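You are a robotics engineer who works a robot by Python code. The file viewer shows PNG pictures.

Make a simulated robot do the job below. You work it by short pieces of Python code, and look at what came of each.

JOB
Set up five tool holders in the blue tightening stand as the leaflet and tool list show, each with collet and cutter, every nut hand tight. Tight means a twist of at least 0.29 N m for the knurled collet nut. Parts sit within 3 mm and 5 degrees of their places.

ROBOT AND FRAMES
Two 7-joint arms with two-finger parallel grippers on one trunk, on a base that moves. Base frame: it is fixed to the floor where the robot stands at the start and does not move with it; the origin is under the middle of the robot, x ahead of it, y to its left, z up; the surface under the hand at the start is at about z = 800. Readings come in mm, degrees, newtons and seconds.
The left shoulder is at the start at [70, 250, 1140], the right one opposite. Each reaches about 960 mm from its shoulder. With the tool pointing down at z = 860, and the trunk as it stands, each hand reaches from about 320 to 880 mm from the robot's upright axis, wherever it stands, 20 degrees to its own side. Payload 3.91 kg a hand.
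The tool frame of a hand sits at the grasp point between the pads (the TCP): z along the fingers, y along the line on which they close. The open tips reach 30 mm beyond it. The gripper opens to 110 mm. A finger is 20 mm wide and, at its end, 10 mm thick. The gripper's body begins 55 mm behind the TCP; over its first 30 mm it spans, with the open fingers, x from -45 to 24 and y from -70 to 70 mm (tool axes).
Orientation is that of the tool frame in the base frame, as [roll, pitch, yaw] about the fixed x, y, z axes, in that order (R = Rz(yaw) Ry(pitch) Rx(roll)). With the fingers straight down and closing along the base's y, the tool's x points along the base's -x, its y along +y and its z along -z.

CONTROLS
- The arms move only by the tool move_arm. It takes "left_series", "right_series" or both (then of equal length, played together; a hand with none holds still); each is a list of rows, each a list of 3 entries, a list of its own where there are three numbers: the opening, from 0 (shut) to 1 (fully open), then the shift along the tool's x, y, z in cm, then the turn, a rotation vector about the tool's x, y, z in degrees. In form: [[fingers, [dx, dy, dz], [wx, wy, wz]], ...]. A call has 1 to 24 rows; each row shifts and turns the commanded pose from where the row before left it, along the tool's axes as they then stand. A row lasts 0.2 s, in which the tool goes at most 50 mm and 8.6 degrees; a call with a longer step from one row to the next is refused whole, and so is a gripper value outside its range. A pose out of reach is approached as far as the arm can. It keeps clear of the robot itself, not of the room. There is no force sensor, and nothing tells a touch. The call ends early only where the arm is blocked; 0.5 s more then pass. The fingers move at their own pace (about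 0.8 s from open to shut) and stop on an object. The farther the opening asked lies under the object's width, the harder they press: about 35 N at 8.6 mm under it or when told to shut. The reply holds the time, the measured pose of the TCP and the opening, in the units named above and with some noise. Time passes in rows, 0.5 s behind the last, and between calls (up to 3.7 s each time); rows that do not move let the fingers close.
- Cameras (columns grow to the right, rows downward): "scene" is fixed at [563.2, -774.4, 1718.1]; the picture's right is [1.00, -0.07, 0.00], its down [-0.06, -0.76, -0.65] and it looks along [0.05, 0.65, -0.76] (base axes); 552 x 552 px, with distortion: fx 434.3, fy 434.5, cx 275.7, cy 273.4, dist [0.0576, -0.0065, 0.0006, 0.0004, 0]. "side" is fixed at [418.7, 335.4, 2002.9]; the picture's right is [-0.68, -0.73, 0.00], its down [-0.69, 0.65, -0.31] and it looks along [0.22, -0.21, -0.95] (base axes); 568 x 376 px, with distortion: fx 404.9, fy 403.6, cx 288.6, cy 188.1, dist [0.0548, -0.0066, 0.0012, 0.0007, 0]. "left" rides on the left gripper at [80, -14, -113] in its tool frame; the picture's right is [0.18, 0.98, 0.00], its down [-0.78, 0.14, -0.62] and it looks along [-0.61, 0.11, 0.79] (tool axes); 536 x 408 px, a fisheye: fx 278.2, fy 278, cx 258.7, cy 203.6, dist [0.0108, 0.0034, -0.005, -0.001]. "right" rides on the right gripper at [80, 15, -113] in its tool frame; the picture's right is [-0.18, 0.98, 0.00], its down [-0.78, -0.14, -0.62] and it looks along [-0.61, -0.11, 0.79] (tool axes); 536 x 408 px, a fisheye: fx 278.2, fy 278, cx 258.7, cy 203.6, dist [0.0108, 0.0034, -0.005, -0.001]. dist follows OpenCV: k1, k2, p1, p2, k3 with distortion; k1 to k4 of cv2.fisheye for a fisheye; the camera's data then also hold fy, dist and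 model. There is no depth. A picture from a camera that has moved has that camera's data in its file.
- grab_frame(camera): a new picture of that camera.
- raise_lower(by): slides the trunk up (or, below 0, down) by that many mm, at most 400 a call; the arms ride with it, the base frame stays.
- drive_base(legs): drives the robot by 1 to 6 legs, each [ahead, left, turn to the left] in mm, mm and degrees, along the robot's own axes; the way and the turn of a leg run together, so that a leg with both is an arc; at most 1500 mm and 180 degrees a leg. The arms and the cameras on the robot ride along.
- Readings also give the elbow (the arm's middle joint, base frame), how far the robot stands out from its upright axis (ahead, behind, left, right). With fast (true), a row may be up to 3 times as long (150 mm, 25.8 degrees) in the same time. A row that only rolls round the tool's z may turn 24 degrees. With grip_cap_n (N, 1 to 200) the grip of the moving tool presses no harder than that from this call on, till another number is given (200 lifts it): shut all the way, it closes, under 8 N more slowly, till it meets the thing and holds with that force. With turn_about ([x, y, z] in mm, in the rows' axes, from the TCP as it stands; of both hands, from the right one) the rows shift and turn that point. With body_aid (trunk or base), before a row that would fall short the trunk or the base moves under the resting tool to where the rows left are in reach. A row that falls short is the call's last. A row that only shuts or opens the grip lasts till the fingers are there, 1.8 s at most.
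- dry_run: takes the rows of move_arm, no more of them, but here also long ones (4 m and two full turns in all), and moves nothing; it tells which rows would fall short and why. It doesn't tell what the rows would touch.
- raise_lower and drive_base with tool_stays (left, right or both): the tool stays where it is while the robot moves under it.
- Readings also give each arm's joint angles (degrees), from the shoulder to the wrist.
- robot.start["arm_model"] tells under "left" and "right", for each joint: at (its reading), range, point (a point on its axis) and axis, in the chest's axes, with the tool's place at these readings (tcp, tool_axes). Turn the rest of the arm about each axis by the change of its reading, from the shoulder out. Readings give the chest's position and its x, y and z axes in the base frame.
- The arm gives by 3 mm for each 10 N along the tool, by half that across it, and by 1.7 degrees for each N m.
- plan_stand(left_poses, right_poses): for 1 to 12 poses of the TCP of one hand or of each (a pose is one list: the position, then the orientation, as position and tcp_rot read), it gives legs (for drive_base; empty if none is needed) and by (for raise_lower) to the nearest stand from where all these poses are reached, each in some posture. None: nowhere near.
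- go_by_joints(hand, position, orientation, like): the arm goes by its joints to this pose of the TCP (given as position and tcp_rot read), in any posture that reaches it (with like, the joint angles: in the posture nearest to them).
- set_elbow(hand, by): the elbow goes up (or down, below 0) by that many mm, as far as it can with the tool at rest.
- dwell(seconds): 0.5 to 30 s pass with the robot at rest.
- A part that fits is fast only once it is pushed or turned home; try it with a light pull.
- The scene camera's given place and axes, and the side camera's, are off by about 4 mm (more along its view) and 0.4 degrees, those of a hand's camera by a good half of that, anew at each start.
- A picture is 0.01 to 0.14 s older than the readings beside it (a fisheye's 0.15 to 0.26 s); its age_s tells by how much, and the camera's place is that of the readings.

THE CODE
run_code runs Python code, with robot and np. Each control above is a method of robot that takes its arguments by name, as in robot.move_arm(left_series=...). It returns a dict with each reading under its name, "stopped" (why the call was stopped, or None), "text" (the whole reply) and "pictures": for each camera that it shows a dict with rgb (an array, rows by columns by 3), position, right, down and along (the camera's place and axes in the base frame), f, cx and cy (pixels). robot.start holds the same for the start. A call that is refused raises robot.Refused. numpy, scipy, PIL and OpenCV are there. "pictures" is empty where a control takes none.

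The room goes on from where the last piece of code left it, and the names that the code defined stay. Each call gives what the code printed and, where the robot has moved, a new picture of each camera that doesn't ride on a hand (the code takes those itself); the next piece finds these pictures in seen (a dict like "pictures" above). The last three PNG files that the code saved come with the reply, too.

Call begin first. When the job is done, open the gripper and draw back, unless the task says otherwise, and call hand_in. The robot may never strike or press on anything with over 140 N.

Request:
begin()

```text
The code runs in /workdir/runs/start0.
time_s: 0.0
left_position: [606.5, 318.4, 1163.5]
left_tcp_rot: [-180.0, -0.1, -179.9]
left_grip_width: 110.0
left_joint angles: [100.2, 47.8, -72.2, 88.9, -83.1, 115.3, -136.2]
left_elbow: [346.6, 534.7, 1197.1]
right_position: [550.9, -172.9, 1086.4]
right_tcp_rot: [-180.0, 0.0, -179.9]
right_grip_width: 110.1
right_joint angles: [84.9, 36.7, -61.8, 104.9, -87.7, 115.3, -112.4]
right_elbow: [399.0, -474.6, 1118.7]
trunk travel left (down, up): [-575.0, 365.0]
robot x, y, heading: [-3.0, 3.7, -0.0]
stands out: [665.0, 290.0, 615.0, 557.0]
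chest position: [6.5, 0.3, 1139.1]
chest axes: [[1.0, 0.0, -0.0042], [0.0, 1.0, -0.0004], [0.0042, 0.0004, 1.0]]
at 0 s; pictures: scene, side
```

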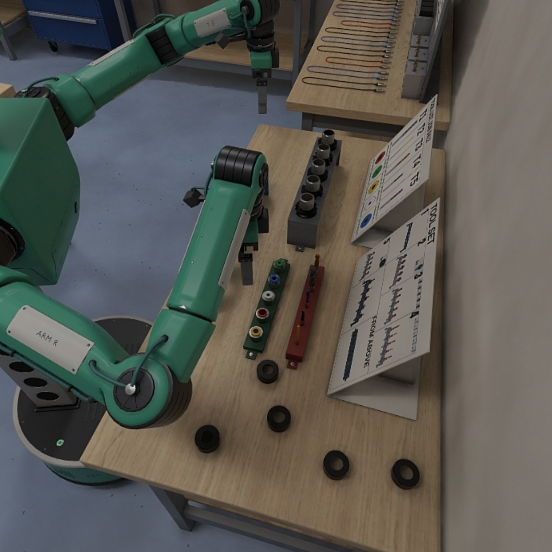

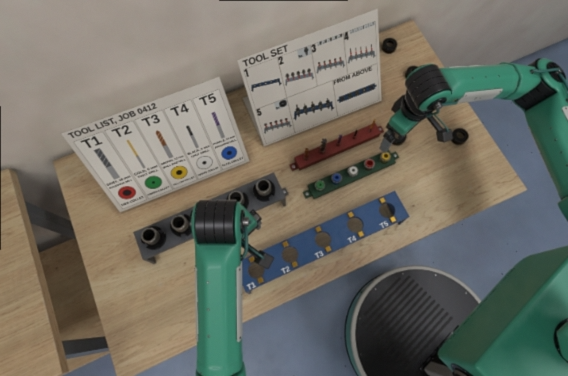

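```python
from PIL import Image
import cv2, json
print(robot.start.keys())
for k,v in robot.start.items():
    if k not in('pictures',): print(k, v)
def save(p,name,s=2):
    im=Image.fromarray(np.asarray(p['rgb']).astype(np.uint8))
    im=im.resize((im.width*s,im.height*s),Image.LANCZOS); im.save(name)
r=robot.grab_frame(camera='left'); L=r['pictures']['left']
print({k:v for k,v in L.items() if k!='rgb'})
r=robot.grab_frame(camera='right'); R=r['pictures']['right']
save(L,'l.png');save(R,'r.png')
save(robot.start['pictures']['side'],'side.png',3)
```

```text
dict_keys(['stopped', 'text', 'time_s', 'left_position', 'left_tcp_rot', 'left_grip_width', 'left_joint angles', 'left_elbow', 'right_position', 'right_tcp_rot', 'right_grip_width', 'right_joint angles', 'right_elbow', 'trunk travel left (down, up)', 'robot x, y, heading', 'stands out', 'chest position', 'chest axes', 'pictures', 'arm_model'])
stopped None
text time_s: 0.0
left_position: [606.5, 318.4, 1163.5]
left_tcp_rot: [-180.0, -0.1, -179.9]
left_grip_width: 110.0
left_joint angles: [100.2, 47.8, -72.2, 88.9, -83.1, 115.3, -136.2]
left_elbow: [346.6, 534.7, 1197.1]
right_position: [550.9, -172.9, 1086.4]
right_tcp_rot: [-180.0, 0.0, -179.9]
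right_grip_width: 110.1
right_joint angles: [84.9, 36.7, -61.8, 104.9, -87.7, 115.3, -112.4]
right_elbow: [399.0, -474.6, 1118.7]
trunk travel left (down, up): [-575.0, 365.0]
robot x, y, heading: [-3.0, 3.7, -0.0]
stands out: [665.0, 290.0, 615.0, 557.0]
chest position: [6.5, 0.3, 1139.1]
chest axes: [[1.0, 0.0, -0.0042], [0.0, 1.0, -0.0004], [0.0042, 0.0004, 1.0]]
time_s 0.0
left_position [606.5, 318.4, 1163.5]
left_tcp_rot [-180.0, -0.1, -179.9]
left_grip_width 110.0
left_joint angles [100.2, 47.8, -72.2, 88.9, -83.1, 115.3, -136.2]
left_elbow [346.6, 534.7, 1197.1]
right_position [550.9, -172.9, 1086.4]
right_tcp_rot [-180.0, 0.0, -179.9]
right_grip_width 110.1
right_joint angles [84.9, 36.7, -61.8, 104.9, -87.7, 115.3, -112.4]
right_elbow [399.0, -474.6, 1118.7]
trunk travel left (down, up) [-575.0, 365.0]
robot x, y, heading [-3.0, 3.7, -0.0]
stands out [665.0, 290.0, 615.0, 557.0]
chest position [6.5, 0.3, 1139.1]
chest axes [[1.0, 0.0, -0.0042], [0.0, 1.0, -0.0004], [0.0042, 0.0004, 1.0]]
arm_model {'left': {'at': [100.22, 47.79, -72.15, 88.88, -83.09, 115.27, -136.22], 'range': [[-66.0, 170.0], [-23.0, 147.0], [-147.0, 147.0], [2.0, 144.0], [-164.0, 164.0], [-115.0, 115.0], [-172.0, 172.0]], 'point': [[65.2, 173.9, 0.7], [65.2, 249.5, 0.7], [144.5, 338.4, 15.4], [342.3, 533.0, 58.2], [432.2, 474.0, 111.5], [595.9, 316.8, 220.1], [596.3, 316.8, 165.1]], 'axis': [[0.0, -1.0, -0.0004], [-0.1815, -0.0004, 0.9834], [-0.6607, -0.7407, -0.1222], [0.396, -0.2055, -0.895], [-0.6505, 0.6251, -0.4314], [0.6911, 0.7228, 0.0054], [-0.0074, -0.0004, 1.0]], 'slides': [False, False, False, False, False, False, False], 'tcp': [597.3, 316.8, 30.1], 'tool_axes': [[-1.0, -0.0011, -0.0074], [-0.0011, 1.0, 0.0004], [0.0074, 0.0004, -1.0]]}, 'right': {'at': [84.88, 36.69, -61.81, 104.86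, -87.68, 115.26, -112.37], 'range': [[-66.0, 170.0], [-23.0, 147.0], [-147.0, 147.0], [2.0, 144.0], [-164.0, 164.0], [-115.0, 115.0], [-172.0, 172.0]], 'point': [[65.2, -174.9, 0.5], [65.2, -250.5, 0.5], [161.1, -322.2, -7.7], [396.1, -475.3, -18.4], [454.8, -384.2, 33.4], [540.6, -173.9, 141.4], [541.1, -173.8, 86.4]], 'axis': [[0.0, -1.0, -0.0004], [-0.0851, 0.0004, -0.9964], [0.799, -0.5975, -0.0685], [-0.2063, -0.3792, 0.902], [0.341, 0.8362, 0.4295], [-0.9247, 0.3806, -0.0067], [0.0074, 0.0004, -1.0]], 'slides': [False, False, False, False, False, False, False], 'tcp': [542.0, -173.8, -48.6], 'tool_axes': [[-1.0, 0.0, -0.0074], [-0.0001, 1.0, 0.0004], [0.0074, 0.0004, -1.0]]}}
{'position': array([ 528.3,  304.4, 1276.9]), 'right': array([-1.798e-01,  9.837e-01,  7.000e-04]), 'down': array([0.7759, 0.1413, 0.6149]), 'along': array([ 0.6048,  0.1111, -0.7887]), 'f': 278.2, 'cx': 258.7, 'cy': 203.6, 'fy': 278.0, 'dist': array([ 0.0108,  0.0034, -0.005 , -0.001 ]), 'model': 'fisheye', 'age_s': 0.221}
at 0 s; pictures: l.png, r.png, side.png
```

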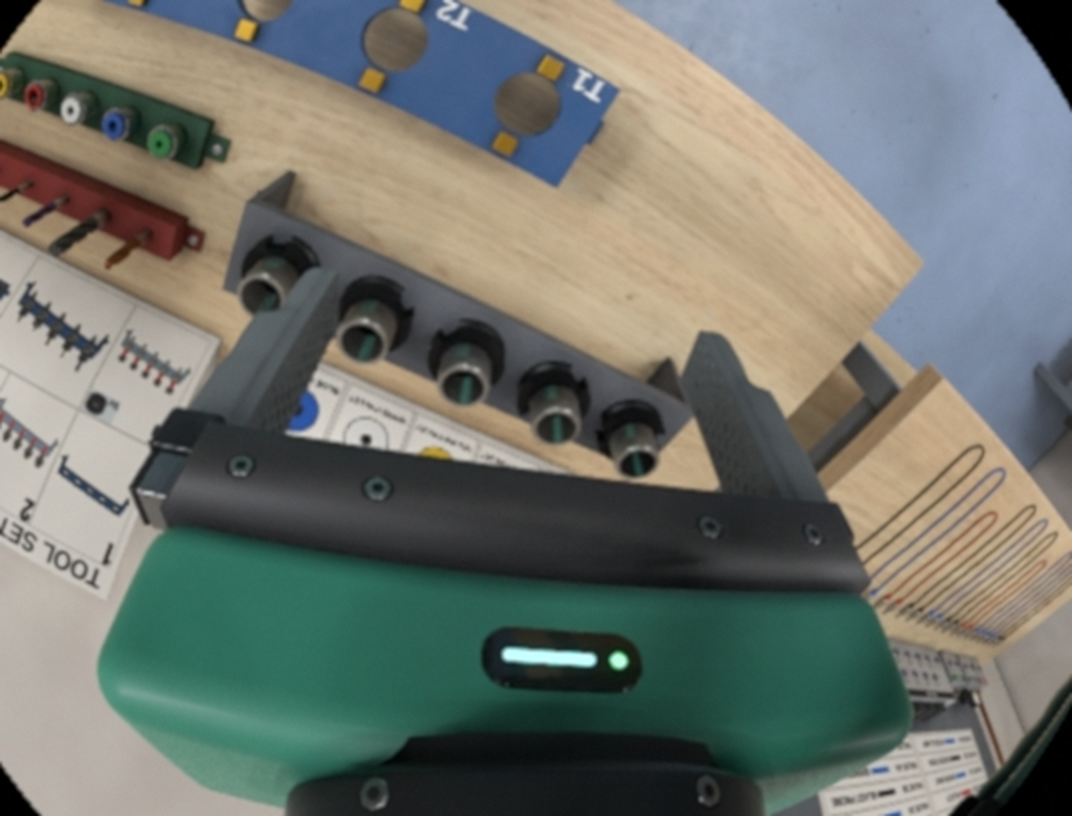

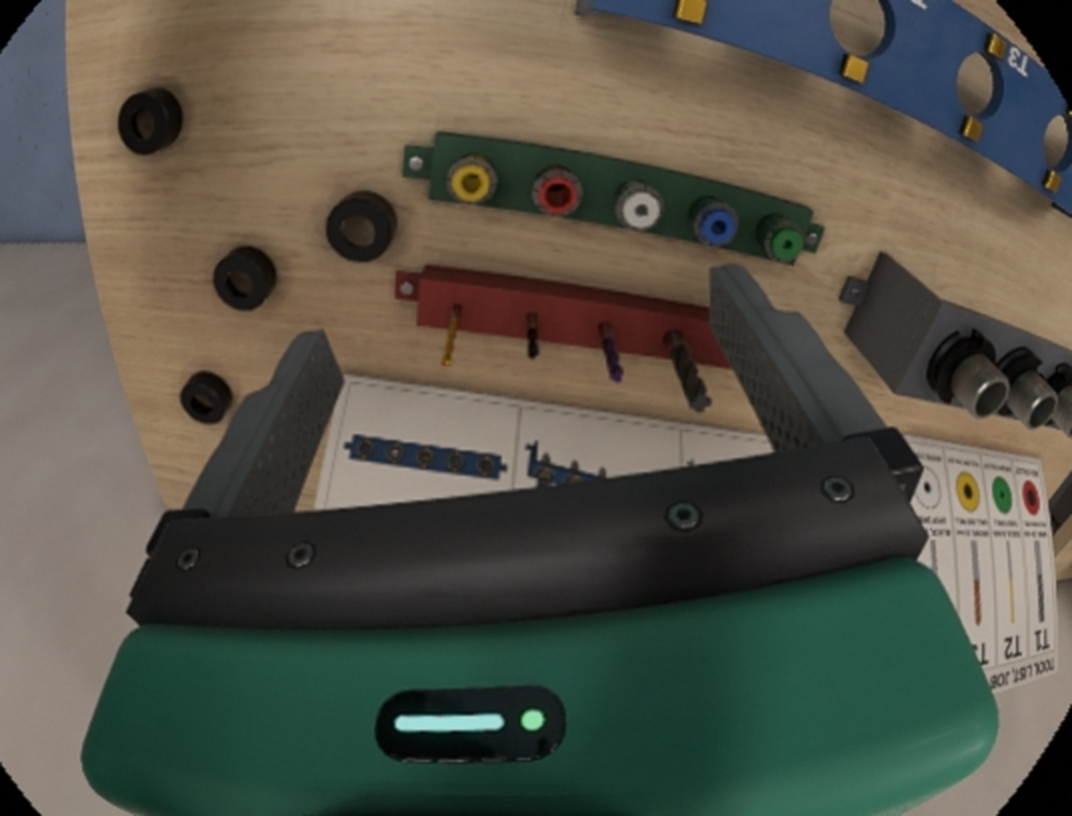

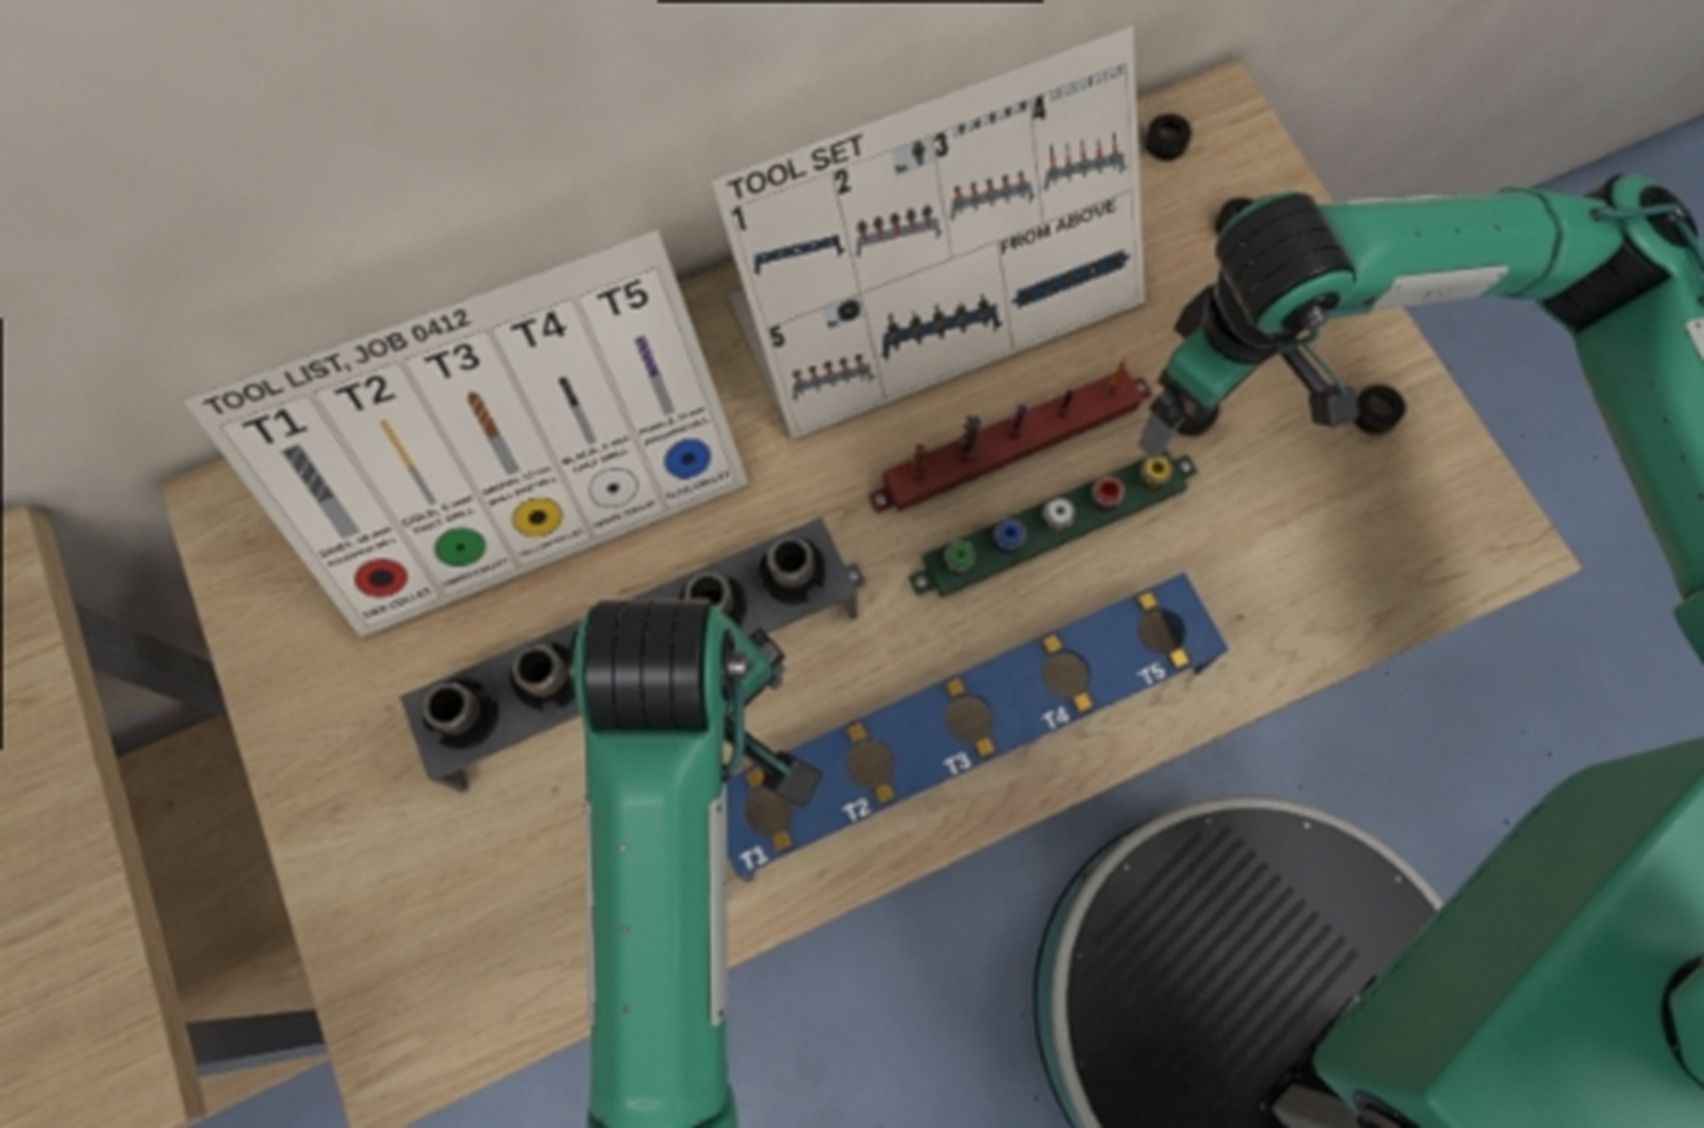

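```python
from scipy.spatial.transform import Rotation as Rot
from scipy.optimize import least_squares
np.set_printoptions(precision=2,suppress=True,linewidth=150)
def camR(p): return np.array([p['right'],p['down'],p['along']],float).T
def Kof(p): return np.array([[p['f'],0,p['cx']],[0,p.get('fy',p['f']),p['cy']],[0,0,1.]])
def proj(p,P):
    P=np.atleast_2d(np.array(P,float)); c=(P-np.array(p['position']))@camR(p)
    if p.get('model')=='fisheye':
        r=np.hypot(c[:,0],c[:,1]); th=np.arctan2(r,c[:,2]); k=p['dist']
        td=th*(1+k[0]*th**2+k[1]*th**4+k[2]*th**6+k[3]*th**8)
        s=td/np.maximum(r,1e-9)
        return np.c_[p['f']*c[:,0]*s+p['cx'],p['fy']*c[:,1]*s+p['cy']]
    uv,_=cv2.projectPoints(c,np.zeros(3),np.zeros(3),Kof(p),np.array(p['dist'],float))
    return uv[:,0]
def ray(p,uv):
    uv=np.atleast_2d(np.array(uv,float))
    if p.get('model')=='fisheye':
        x=(uv[:,0]-p['cx'])/p['f']; y=(uv[:,1]-p['cy'])/p['fy']; td=np.hypot(x,y); th=td.copy(); k=p['dist']
        for i in range(10):
            th=td/(1+k[0]*th**2+k[1]*th**4+k[2]*th**6+k[3]*th**8)
        s=np.sin(th)/np.maximum(td,1e-9); d=np.c_[x*s,y*s,np.cos(th)]
    else:
        n=cv2.undistortPoints(uv[:,None,:],Kof(p),np.array(p['dist'],float))[:,0]; d=np.c_[n,np.ones(len(n))]
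    d=d@camR(p).T
    return d/np.linalg.norm(d,axis=1)[:,None]
def onz(p,uv,z):
    d=ray(p,uv); o=np.array(p['position'],float); t=(z-o[2])/d[:,2]
    return o+d*t[:,None]
def tri(obs):
    A=np.zeros((3,3));b=np.zeros(3)
    for p,uv in obs:
        d=ray(p,uv)[0];M=np.eye(3)-np.outer(d,d);A+=M;b+=M@np.array(p['position'])
    X=np.linalg.solve(A,b)
    return X,[float(np.linalg.norm(proj(p,X)[0]-uv)) for p,uv in obs]
S0=robot.start['pictures']['side'];C0=robot.start['pictures']['scene']
print({k:v for k,v in S0.items() if k!='rgb'})
def s3(u,v): return ((u+.5)/3-.5,(v+.5)/3-.5)
def s2(u,v): return ((u+.5)/2-.5,(v+.5)/2-.5)
print('yellow',tri([(S0,s3(1157,467)),(C0,(256,332)),(R,s2(470,183))]))
print('green',tri([(S0,s3(960,554)),(C0,(279,264)),(R,s2(787,245)),(L,s2(161,143))]))
print('holder5',tri([(S0,s3(790,557)),(C0,(307,198)),(R,s2(988,394)),(L,s2(262,294))]))
print('holder1',tri([(S0,s3(447,705)),(C0,(328,133)),(L,s2(637,460))]))
print('T2',tri([(S0,s3(869,763)),(L,s2(395,40))]))
print('T4',tri([(S0,s3(1065,675)),(R,s2(860,20))]))
print('cardTL top',tri([(S0,s3(658,232)),(C0,(437,95))]))
print('card set top right',tri([(S0,s3(1134,28)),(C0,(430,350))]))
print('card set top left',tri([(S0,s3(712,181)),(C0,(440,198))]))
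print('card set bot left',tri([(S0,s3(795,437)),(C0,(358,258))]))
print('card set bot right',tri([(S0,s3(1144,301)),(C0,(328,395))]))
print('nuts',onz(C0,[(267,370),(279,417),(207,437),(336,463),(405,472)],820))
print('table',onz(C0,[(82,462),(258,125),(443,150)],800), onz(S0,[s3(1580,568),s3(1243,62),s3(162,487)],800))
```

```text
{'position': array([ 418.7,  335.4, 2002.9]), 'right': array([-0.68, -0.73,  0.  ]), 'down': array([-0.69,  0.65, -0.31]), 'along': array([ 0.22, -0.21, -0.95]), 'f': 404.9, 'cx': 288.6, 'cy': 188.1, 'fy': 403.6, 'dist': array([ 0.05, -0.01,  0.  ,  0.  ,  0.  ]), 'model': 'radial', 'age_s': 0.098}
yellow (array([ 561.02, -208.01,  843.56]), [1.4873968605431949, 1.0654394877399875, 2.456263364940847])
green (array([633.89,   7.8 , 840.35]), [1.9531264776341957, 1.4747856714764636, 2.6837648746644334, 2.0386298955460513])
holder5 (array([718.8 , 151.91, 943.49]), [1.8505905970398437, 0.712157093721489, 2.126530576495758, 2.525258444691215])
holder1 (array([823.7 , 459.56, 943.66]), [0.820308104180598, 0.31790286021293634, 1.4204145762626375])
T2 (array([543.62, 215.08, 844.79]), [0.7393980027249238, 1.3971341748216577])
T4 (array([472.44,  31.87, 901.71]), [0.8094207715899469, 1.8706763771999548])
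cardTL top (array([ 935.73,   91.03, 1233.11]), [18.82379761315398, 20.910672838457064])
card set top right (array([ 852.48, -412.02, 1069.28]), [0.053634914434930486, 0.08875211024748017])
card set top left (array([ 999.23,  -19.22, 1064.35]), [0.39858242429818574, 0.501240602049041])
card set bot left (array([854.78,  31.06, 817.01]), [0.09736555642179642, 0.11488987104481045])
card set bot right (array([ 712.23, -361.86,  809.24]), [0.6763844400822995, 1.0038973346361566])
nuts [[ 579.04 -297.56  820.  ]
 [ 597.6  -407.99  820.  ]
 [ 447.65 -437.84  820.  ]
 [ 701.89 -507.1   820.  ]
 [ 831.83 -531.93  820.  ]]
table [[ 198.7  -458.09  800.  ]
 [ 609.7   766.98  800.  ]
 [1267.08  544.45  800.  ]] [[ 201.68 -459.38  800.  ]
 [ 855.38 -684.49  800.  ]
 [1269.15  548.09  800.  ]]
at 0 s; pictures: none, as the robot has not moved
```

```python
ST={}
def upd(r):
    for k,v in r.items():
        if k not in('pictures',): ST[k]=v
    return r
upd(robot.start)
def pose(h):
    return np.array(ST[h+'_position'],float), Rot.from_euler('xyz',ST[h+'_tcp_rot'],degrees=True).as_matrix()
GR={'left':1.0,'right':1.0}
def Rz(a): return Rot.from_euler('z',a,degrees=True).as_matrix()
def Ry(a): return Rot.from_euler('y',a,degrees=True).as_matrix()
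def Rx(a): return Rot.from_euler('x',a,degrees=True).as_matrix()
RD=np.diag([-1.,1,-1])
def Rdown(yaw,tilt=0): # tilt>0: fingers point forward (away from camera side)
    return Rz(yaw)@Ry(-tilt)@RD
def rows_between(p0,R0,p1,R1,g,step=40,astep=8,n=None):
    rv=Rot.from_matrix(R0.T@R1).as_rotvec(degrees=True)
    if n is None: n=max(1,int(np.ceil(np.linalg.norm(p1-p0)/step)),int(np.ceil(np.linalg.norm(rv)/astep)))
    rows=[];Rc=R0.copy()
    for i in range(n):
        d=Rc.T@((p1-p0)/n)/10
        rows.append([float(g),[float(x) for x in d],[float(x) for x in rv/n]])
        Rc=Rc@Rot.from_rotvec(rv/n,degrees=True).as_matrix()
    return rows
def play(h,rows,**kw):
    for i in range(0,len(rows),24):
        r=upd(robot.move_arm(**{h+'_series':rows[i:i+24]},**kw))
        if r['stopped']:
            print('STOPPED',r['stopped']); break
    return r
def status(h):
    print(h,np.array(ST[h+'_position']),np.array(ST[h+'_tcp_rot']),'w',ST[h+'_grip_width'],'q',np.array(ST[h+'_joint angles']),'t',ST['time_s'])
def goto(h,p,R=None,g=None,step=40,astep=8,**kw):
    p0,R0=pose(h)
    if R is None:R=R0
    if g is not None: GR[h]=g
    r=play(h,rows_between(p0,R0,np.array(p,float),R,GR[h],step,astep),**kw)
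    return r
def dry(h,p,R):
    p0,R0=pose(h)
    rows=rows_between(p0,R0,np.array(p,float),R,GR[h],n=12)
    return robot.dry_run(**{h+'_series':rows})['text']
PICS={}
def snap(c,name=None,s=2,flip=False):
    r=upd(robot.grab_frame(camera=c)); p=r['pictures'][c]
    if name:
        PICS[name]=p
        im=Image.fromarray(np.asarray(p['rgb']).astype(np.uint8)); im=im.resize((im.width*s,im.height*s),Image.LANCZOS)
        if flip: im=im.rotate(180)
        im.save(name+'.png')
    return p
TY=-18.7
U=Rz(TY)@np.array([1.,0,0]);V=Rz(TY)@np.array([0,1.,0]);Z=np.array([0,0,1.])
cc=np.array([855,-190,940.]); nrm=-0.85*U+0.527*Z
Rt=Rdown(TY,45)
campos=cc+nrm*290
pt=campos-Rt@np.array([80,15,-113])
print(pt); print(dry('right',pt,Rt))
```

```text
[ 745.97 -168.93 1069.5 ]
every row is in reach
at 0 s; pictures: scene, side
```

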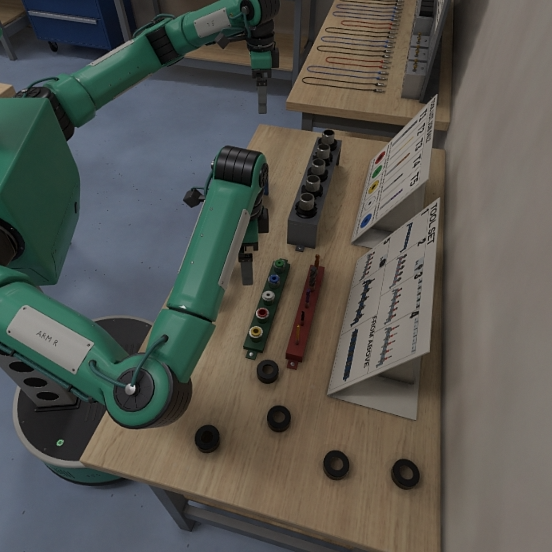

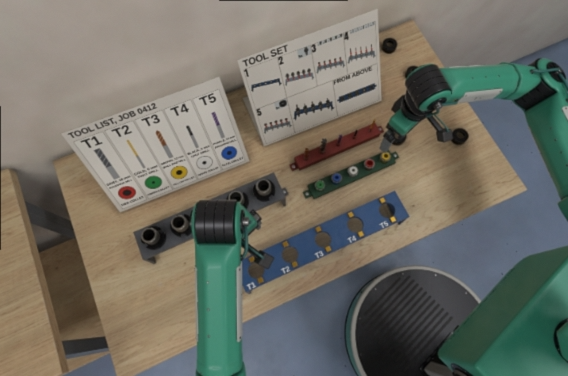

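```python
goto('right',pt,Rt); status('right')
p=snap('right','leaf1',3,flip=True)
```

```text
right [ 748.1 -168.1 1069.4] [180.   44.9 161.2] w 110.1 q [  92.6   30.9  -84.3   92.1 -131.8   87.9 -101.7] t 2.6
at 3 s; pictures: scene, side, leaf1.png
```

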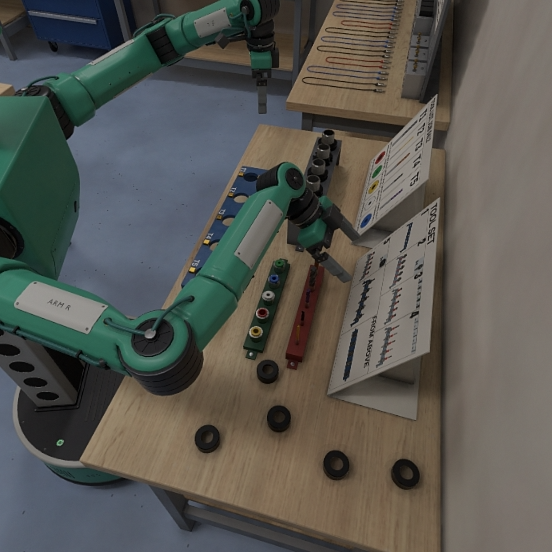

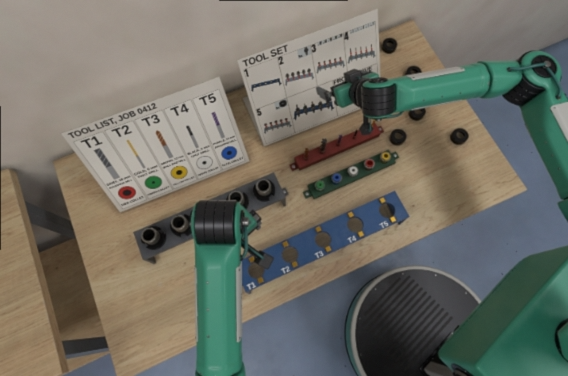

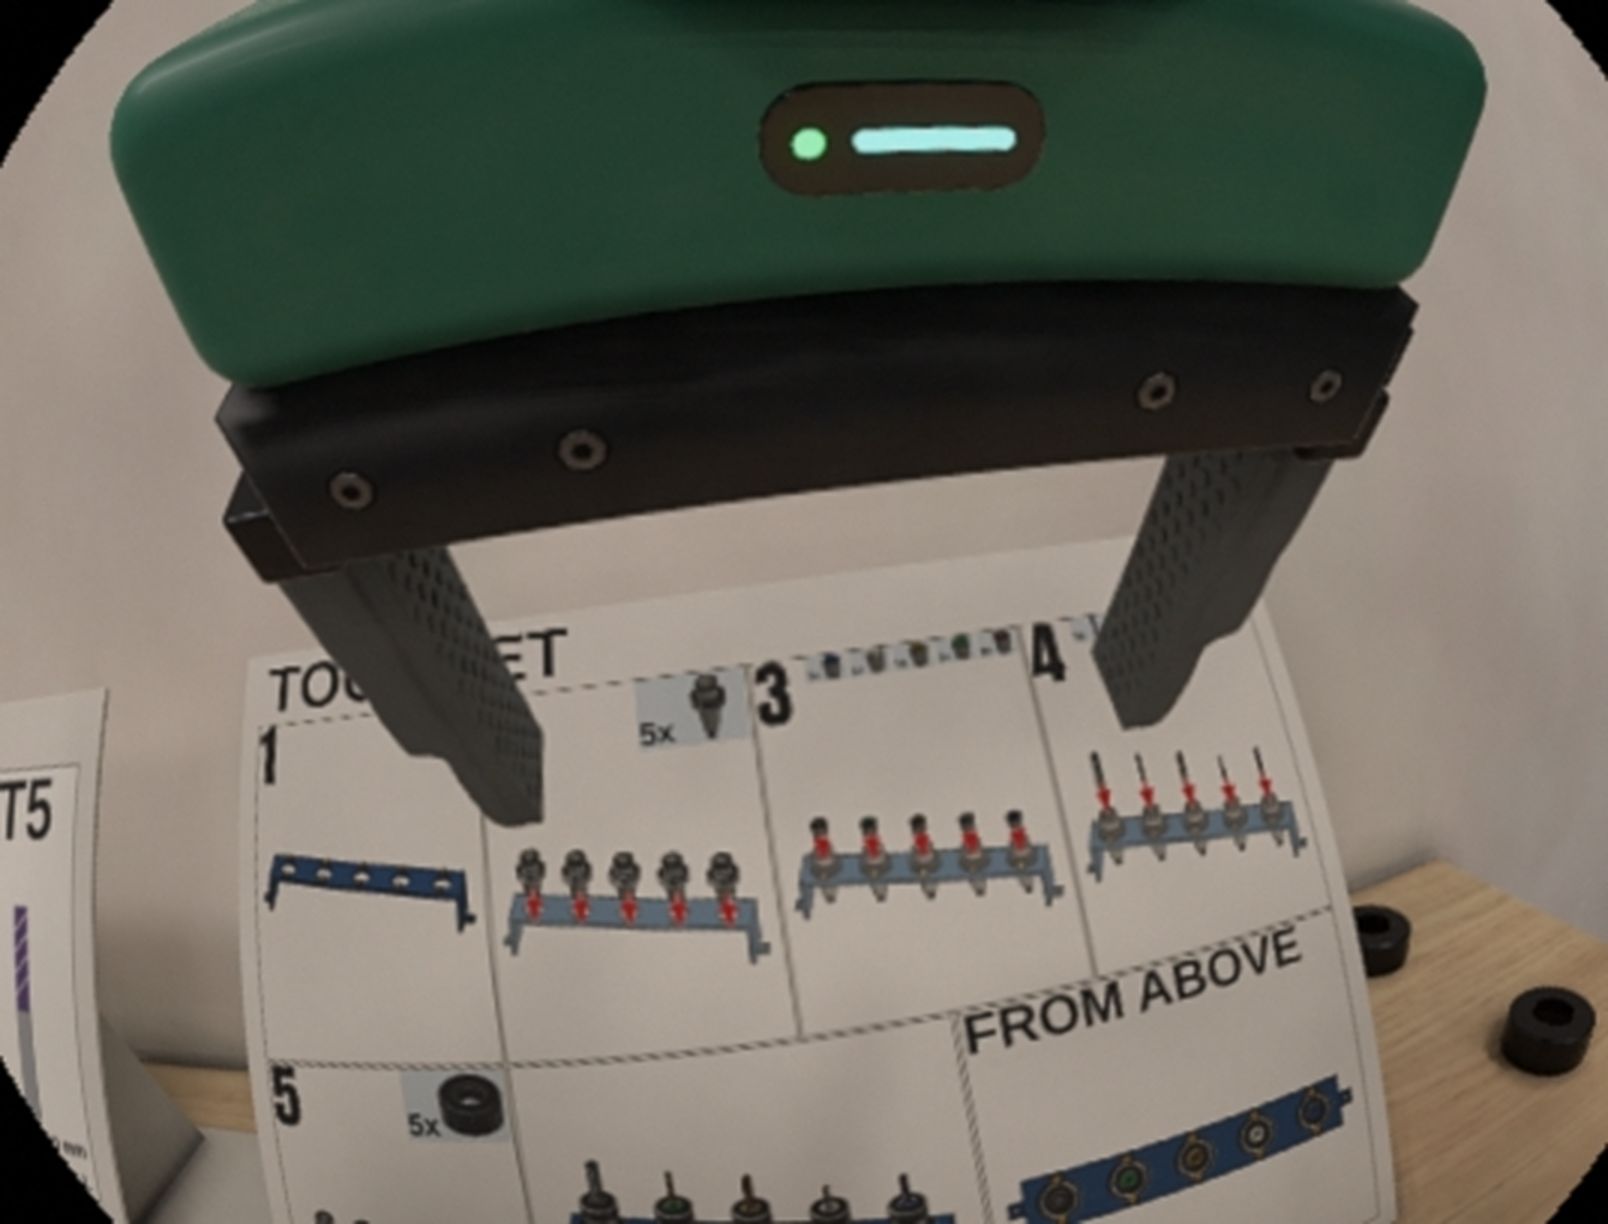

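```python
up=0.527*U+0.85*Z
Rt=Rdown(TY,28)
campos=cc+nrm*235-up*10
pt=campos-Rt@np.array([80,15,-113]); print(pt)
goto('right',pt,Rt); status('right')
p=snap('right','leaf2',3,flip=True)
print(tri([(S0,s3(364,637)),(C0,(352,241))]),onz(S0,[s3(364,637),s3(747,484)],812),onz(S0,[s3(187,400),s3(658,232)],1065))
```

```text
[ 773.15 -178.13  993.13]
right [ 770.3 -179.1  995.5] [179.8  28.2 161.1] w 110.1 q [  87.7   28.6  -82.9   79.6 -119.5   85.3 -110.5] t 3.8
(array([1066.14,  520.07,  438.88]), [24.69304980015175, 22.445425514066194]) [[988.6  491.9  812.  ]
 [850.82 102.85 812.  ]] [[1134.15  442.73 1065.  ]
 [ 992.9    50.36 1065.  ]]
at 4 s; pictures: scene, side, leaf2.png
```

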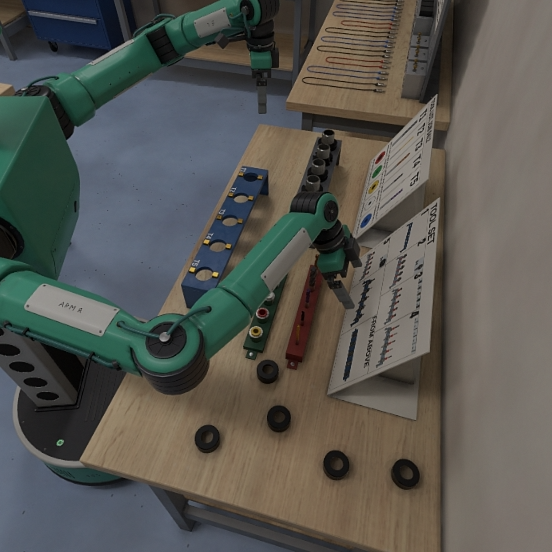

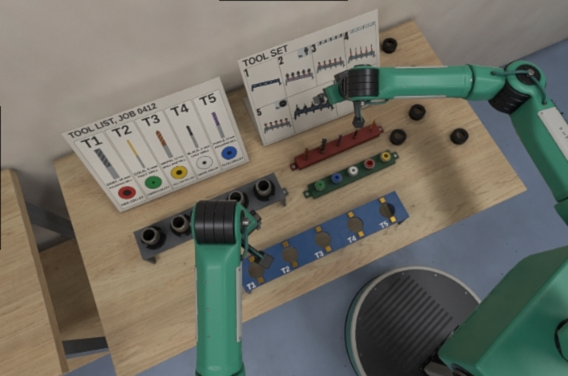

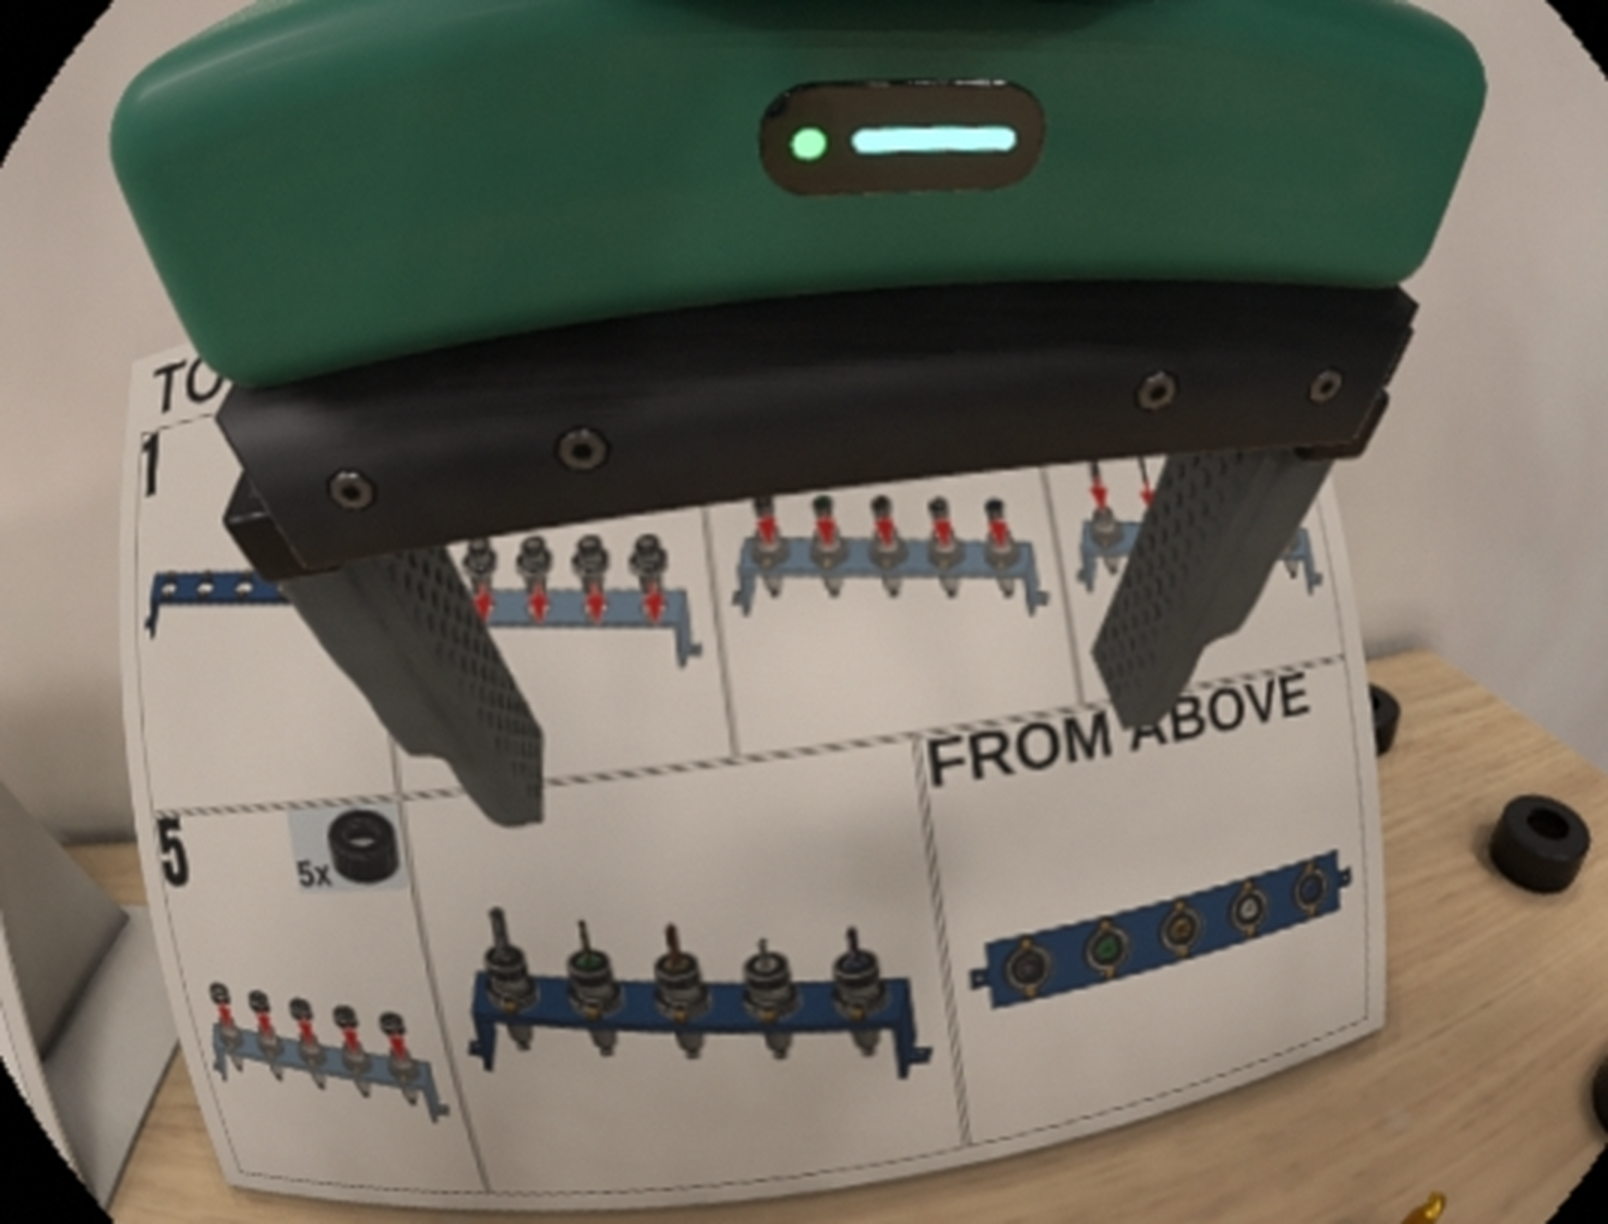

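```python
goto('right',[600,-200,1080],Rdown(TY)); status('right')
c2=np.array([991,272,940.])
Rt=Rdown(TY,30)
campos=c2+nrm*260+up*10
pt=campos-Rt@np.array([80,-14,-113]); print(pt); print(dry('left',pt,Rt))
goto('left',pt,Rt); status('left')
p=snap('left','list1',3,flip=True)
```

```text
right [ 600.1 -202.8 1079. ] [180.    0.2 161.5] w 110.1 q [  96.9   40.4  -80.2   96.4  -83.3  103.4 -104.1] t 5.3
[ 910.29  314.1  1027.66]
left hand would fall short: row 10, 11, 12 (row 10: joint 7 at its end (1 is at the shoulder); short by 28.0 mm and 3.0 degrees; another posture of the arm reaches the last pose; with body_aid the robot looks for a place from which the rows are in reach)
left [ 833.   317.  1062.7] [-179.    22.5  166.5] w 110.0 q [  96.4   33.8  -86.    55.6  -92.3   76.6 -171.6] t 7.9
at 8 s; pictures: scene, side, list1.png
```

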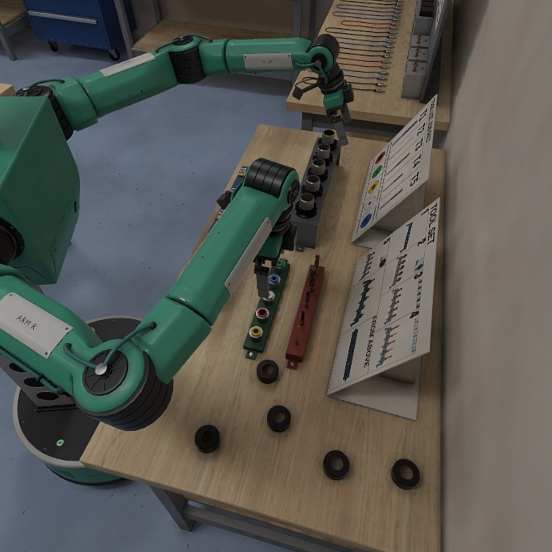

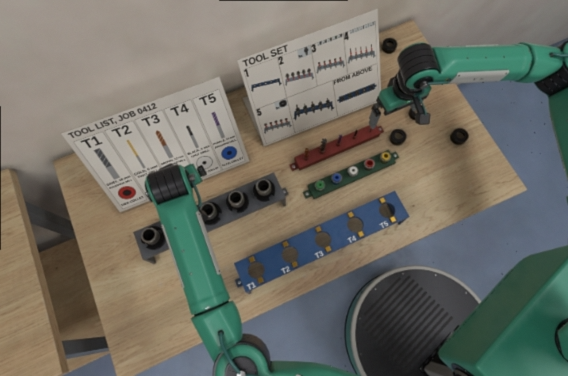

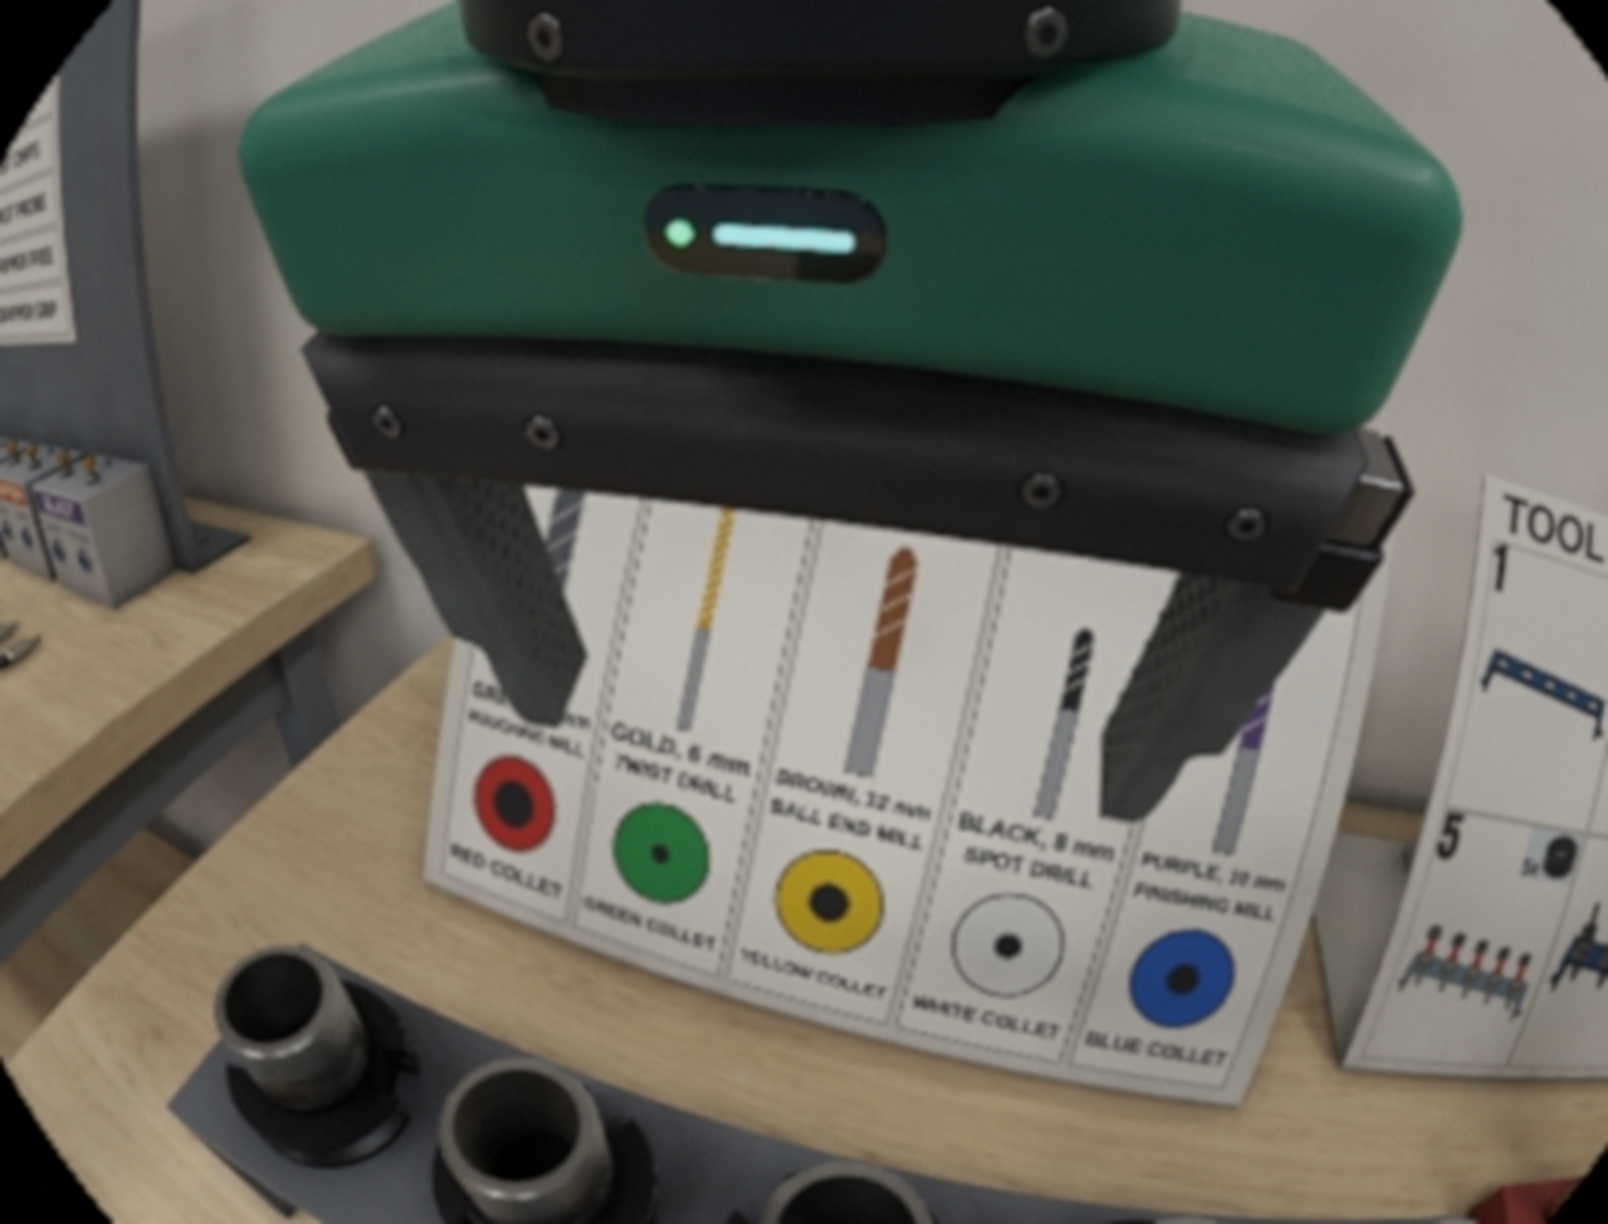

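```python
print(ST['text'])
goto('left',[650,318,1120],Rdown(0)); status('left')
for i in range(5):
    upd(robot.dwell(seconds=0.5)); status('left'); status('right')
print(ST['text'])
```

```text
taken
left [ 643.7  313.2 1121.7] [ 179.8   -0.3 -180. ] w 110.0 q [ 105.4   46.   -87.7   84.1  -80.6  104.6 -140.5] t 9.9
left [ 643.6  313.3 1121.8] [ 179.8   -0.3 -180. ] w 110.0 q [ 105.4   46.   -87.7   84.   -80.6  104.6 -140.5] t 10.4
right [ 599.7 -202.7 1078.5] [-179.9   -0.1  161.3] w 110.1 q [  96.9   40.4  -80.2   96.5  -83.1  103.5 -104. ] t 10.4
left [ 643.6  313.3 1121.8] [ 179.8   -0.3 -179.9] w 110.0 q [ 105.4   46.   -87.7   84.   -80.6  104.6 -140.5] t 10.9
right [ 599.7 -202.7 1078.5] [-179.9   -0.1  161.3] w 110.1 q [  96.9   40.4  -80.2   96.5  -83.1  103.5 -104. ] t 10.9
left [ 643.6  313.3 1121.8] [ 179.8   -0.3 -179.9] w 110.0 q [ 105.4   46.   -87.7   84.   -80.6  104.6 -140.5] t 11.4
right [ 599.7 -202.6 1078.5] [-179.9   -0.1  161.3] w 110.1 q [  96.9   40.4  -80.2   96.5  -83.1  103.5 -104. ] t 11.4
left [ 643.6  313.3 1121.8] [ 179.8   -0.3 -180. ] w 110.0 q [ 105.4   46.   -87.7   84.   -80.6  104.6 -140.5] t 11.9
right [ 599.7 -202.6 1078.5] [-179.9   -0.1  161.3] w 110.1 q [  96.9   40.4  -80.2   96.5  -83.1  103.5 -104. ] t 11.9
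left [ 643.6  313.3 1121.8] [ 179.8   -0.3 -180. ] w 110.0 q [ 105.4   46.   -87.7   84.   -80.6  104.6 -140.5] t 12.5
right [ 599.7 -202.6 1078.5] [-179.9   -0.1  161.3] w 110.1 q [  96.9   40.4  -80.2   96.5  -83.1  103.5 -104. ] t 12.5
time_s: 12.5
left_position: [643.6, 313.3, 1121.8]
left_tcp_rot: [179.8, -0.3, -180.0]
left_grip_width: 110.0
left_joint angles: [105.4, 46.0, -87.7, 84.0, -80.6, 104.6, -140.5]
left_elbow: [352.2, 524.3, 1221.9]
right_position: [599.7, -202.6, 1078.5]
right_tcp_rot: [-179.9, -0.1, 161.3]
right_grip_width: 110.1
right_joint angles: [96.9, 40.4, -80.2, 96.5, -83.1, 103.5, -104.0]
right_elbow: [387.2, -490.7, 1186.4]
trunk travel left (down, up): [-575.0, 365.0]
robot x, y, heading: [-3.0, 3.7, -0.0]
stands out: [701.0, 290.0, 598.0, 572.0]
chest position: [4.2, 1.0, 1140.4]
chest axes: [[1.0, 0.0, -0.0043], [0.0, 1.0, -0.0003], [0.0043, 0.0003, 1.0]]
at 12 s; pictures: scene, side
```

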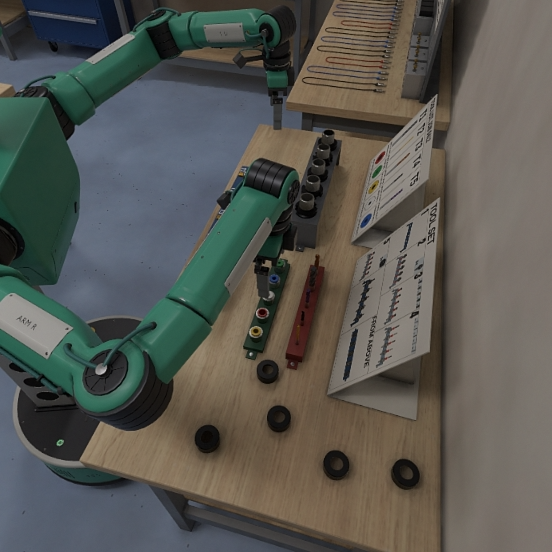

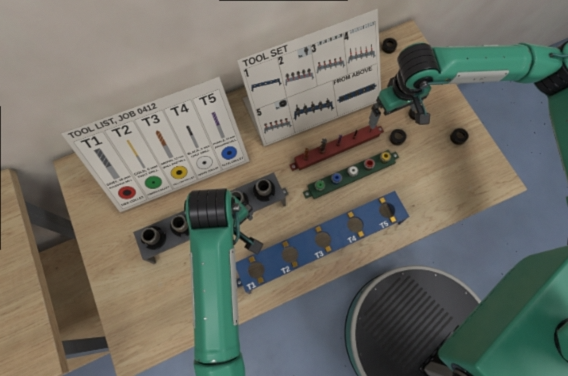

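```python
r=upd(robot.drive_base(legs=[[0,0,-18.7],[-10,260,0]])); print(r['text'])
```

```text
time_s: 15.8
left_position: [782.4, 345.7, 1122.3]
left_tcp_rot: [179.9, -0.3, 161.7]
left_grip_width: 110.0
left_joint angles: [105.5, 46.0, -87.7, 84.0, -80.6, 104.6, -140.5]
left_elbow: [569.0, 639.5, 1218.5]
right_position: [578.8, -130.5, 1078.4]
right_tcp_rot: [-179.9, -0.1, 143.1]
right_grip_width: 110.1
right_joint angles: [96.9, 40.4, -80.2, 96.5, -83.1, 103.5, -104.0]
right_elbow: [280.6, -340.0, 1182.3]
trunk travel left (down, up): [-576.0, 364.0]
robot x, y, heading: [71.2, 252.4, -18.2]
stands out: [701.0, 290.0, 599.0, 571.0]
chest position: [77.8, 250.5, 1140.0]
chest axes: [[0.9491, -0.3149, -0.0043], [0.3149, 0.9491, -0.0011], [0.0044, -0.0003, 1.0]]
at 16 s; pictures: scene, side
```

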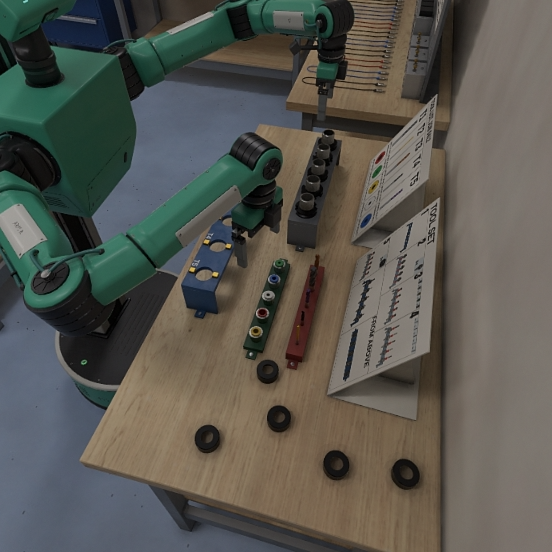

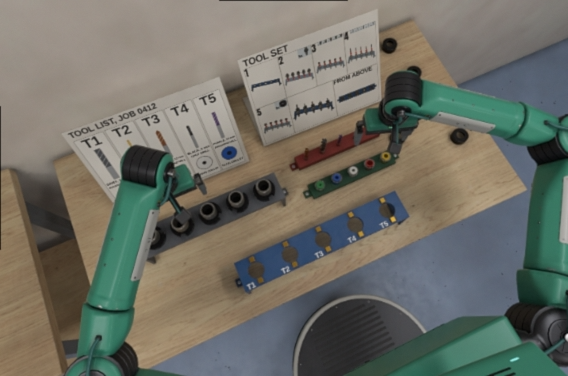

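```python
def T(u,v,z): return u*U+v*V+z*Z
def toT(p): 
    p=np.array(p,float); return np.stack([p@U,p@V,p@Z],-1)
def err(h,p,R):
    p0,R0=pose(h); return toT(np.array(p)-p0), toT(Rot.from_matrix(R@R0.T).as_rotvec(degrees=True))
def mv(h,p,R=None,g=None,tol=0.4,atol=0.25,it=3,verbose=False,**kw):
    if R is None: R=pose(h)[1]
    r=goto(h,p,R,g,**kw)
    for i in range(it):
        e,a=err(h,p,R)
        if verbose: print(' err',e,a)
        if r['stopped'] or np.linalg.norm(e)>15: print('FAR',e,a,r['stopped']); break
        if np.linalg.norm(e)<tol and np.linalg.norm(a)<atol: break
        r=goto(h,p,R)
    if verbose: print(' final',*err(h,p,R))
    return r
def st(h):
    p,R=pose(h); rv=toT(Rot.from_matrix(R@Rdown(TY).T).as_rotvec(degrees=True))
    print(h,'uvz',toT(p),'rv',rv,'w',ST[h+'_grip_width'],'q',np.array(ST[h+'_joint angles']),'t',ST['time_s'])
def RT(yaw=0,tilt=0): return Rdown(TY+yaw,tilt)
mv('right',T(660,100,1000),RT(0),verbose=True); st('right')
snap('right','a1',3)
mv('right',T(500,130,1020),RT(0),verbose=True); st('right')
snap('right','a2',3)
```

```text
err [3.29 2.5  0.5 ] [-0.2  0.1 -0. ]
 err [-2.58  0.52 -0.1 ] [-0.2  0.1 -0. ]
 err [ 0.46 -1.3  -0.8 ] [ 0.6 -0.3 -0. ]
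 final [ 0.24 -0.64  1.3 ] [-0.2 -0.  -0. ]
right uvz [659.76 100.64 998.7 ] rv [0.2 0.  0. ] w 110.1 q [  90.6   31.1  -83.4   82.8  -90.5   96.7 -128. ] t 18.7
 err [ 0.11 -1.3  -2.7 ] [-0.2  0.2 -0.1]
 err [-1.92  0.02  1.3 ] [-0.1 -0.  -0. ]
 err [ 0.99 -0.48 -0.7 ] [0.4 0.2 0.1]
 final [0.79 1.67 1.8 ] [-0.1 -0.1  0.1]
right uvz [ 499.21  128.33 1018.2 ] rv [ 0.1  0.1 -0.1] w 110.1 q [  92.8   38.4  -81.4  113.3  -83.9   98.5 -104.2] t 21.8
at 22 s; pictures: scene, side, a1.png, a2.png
```

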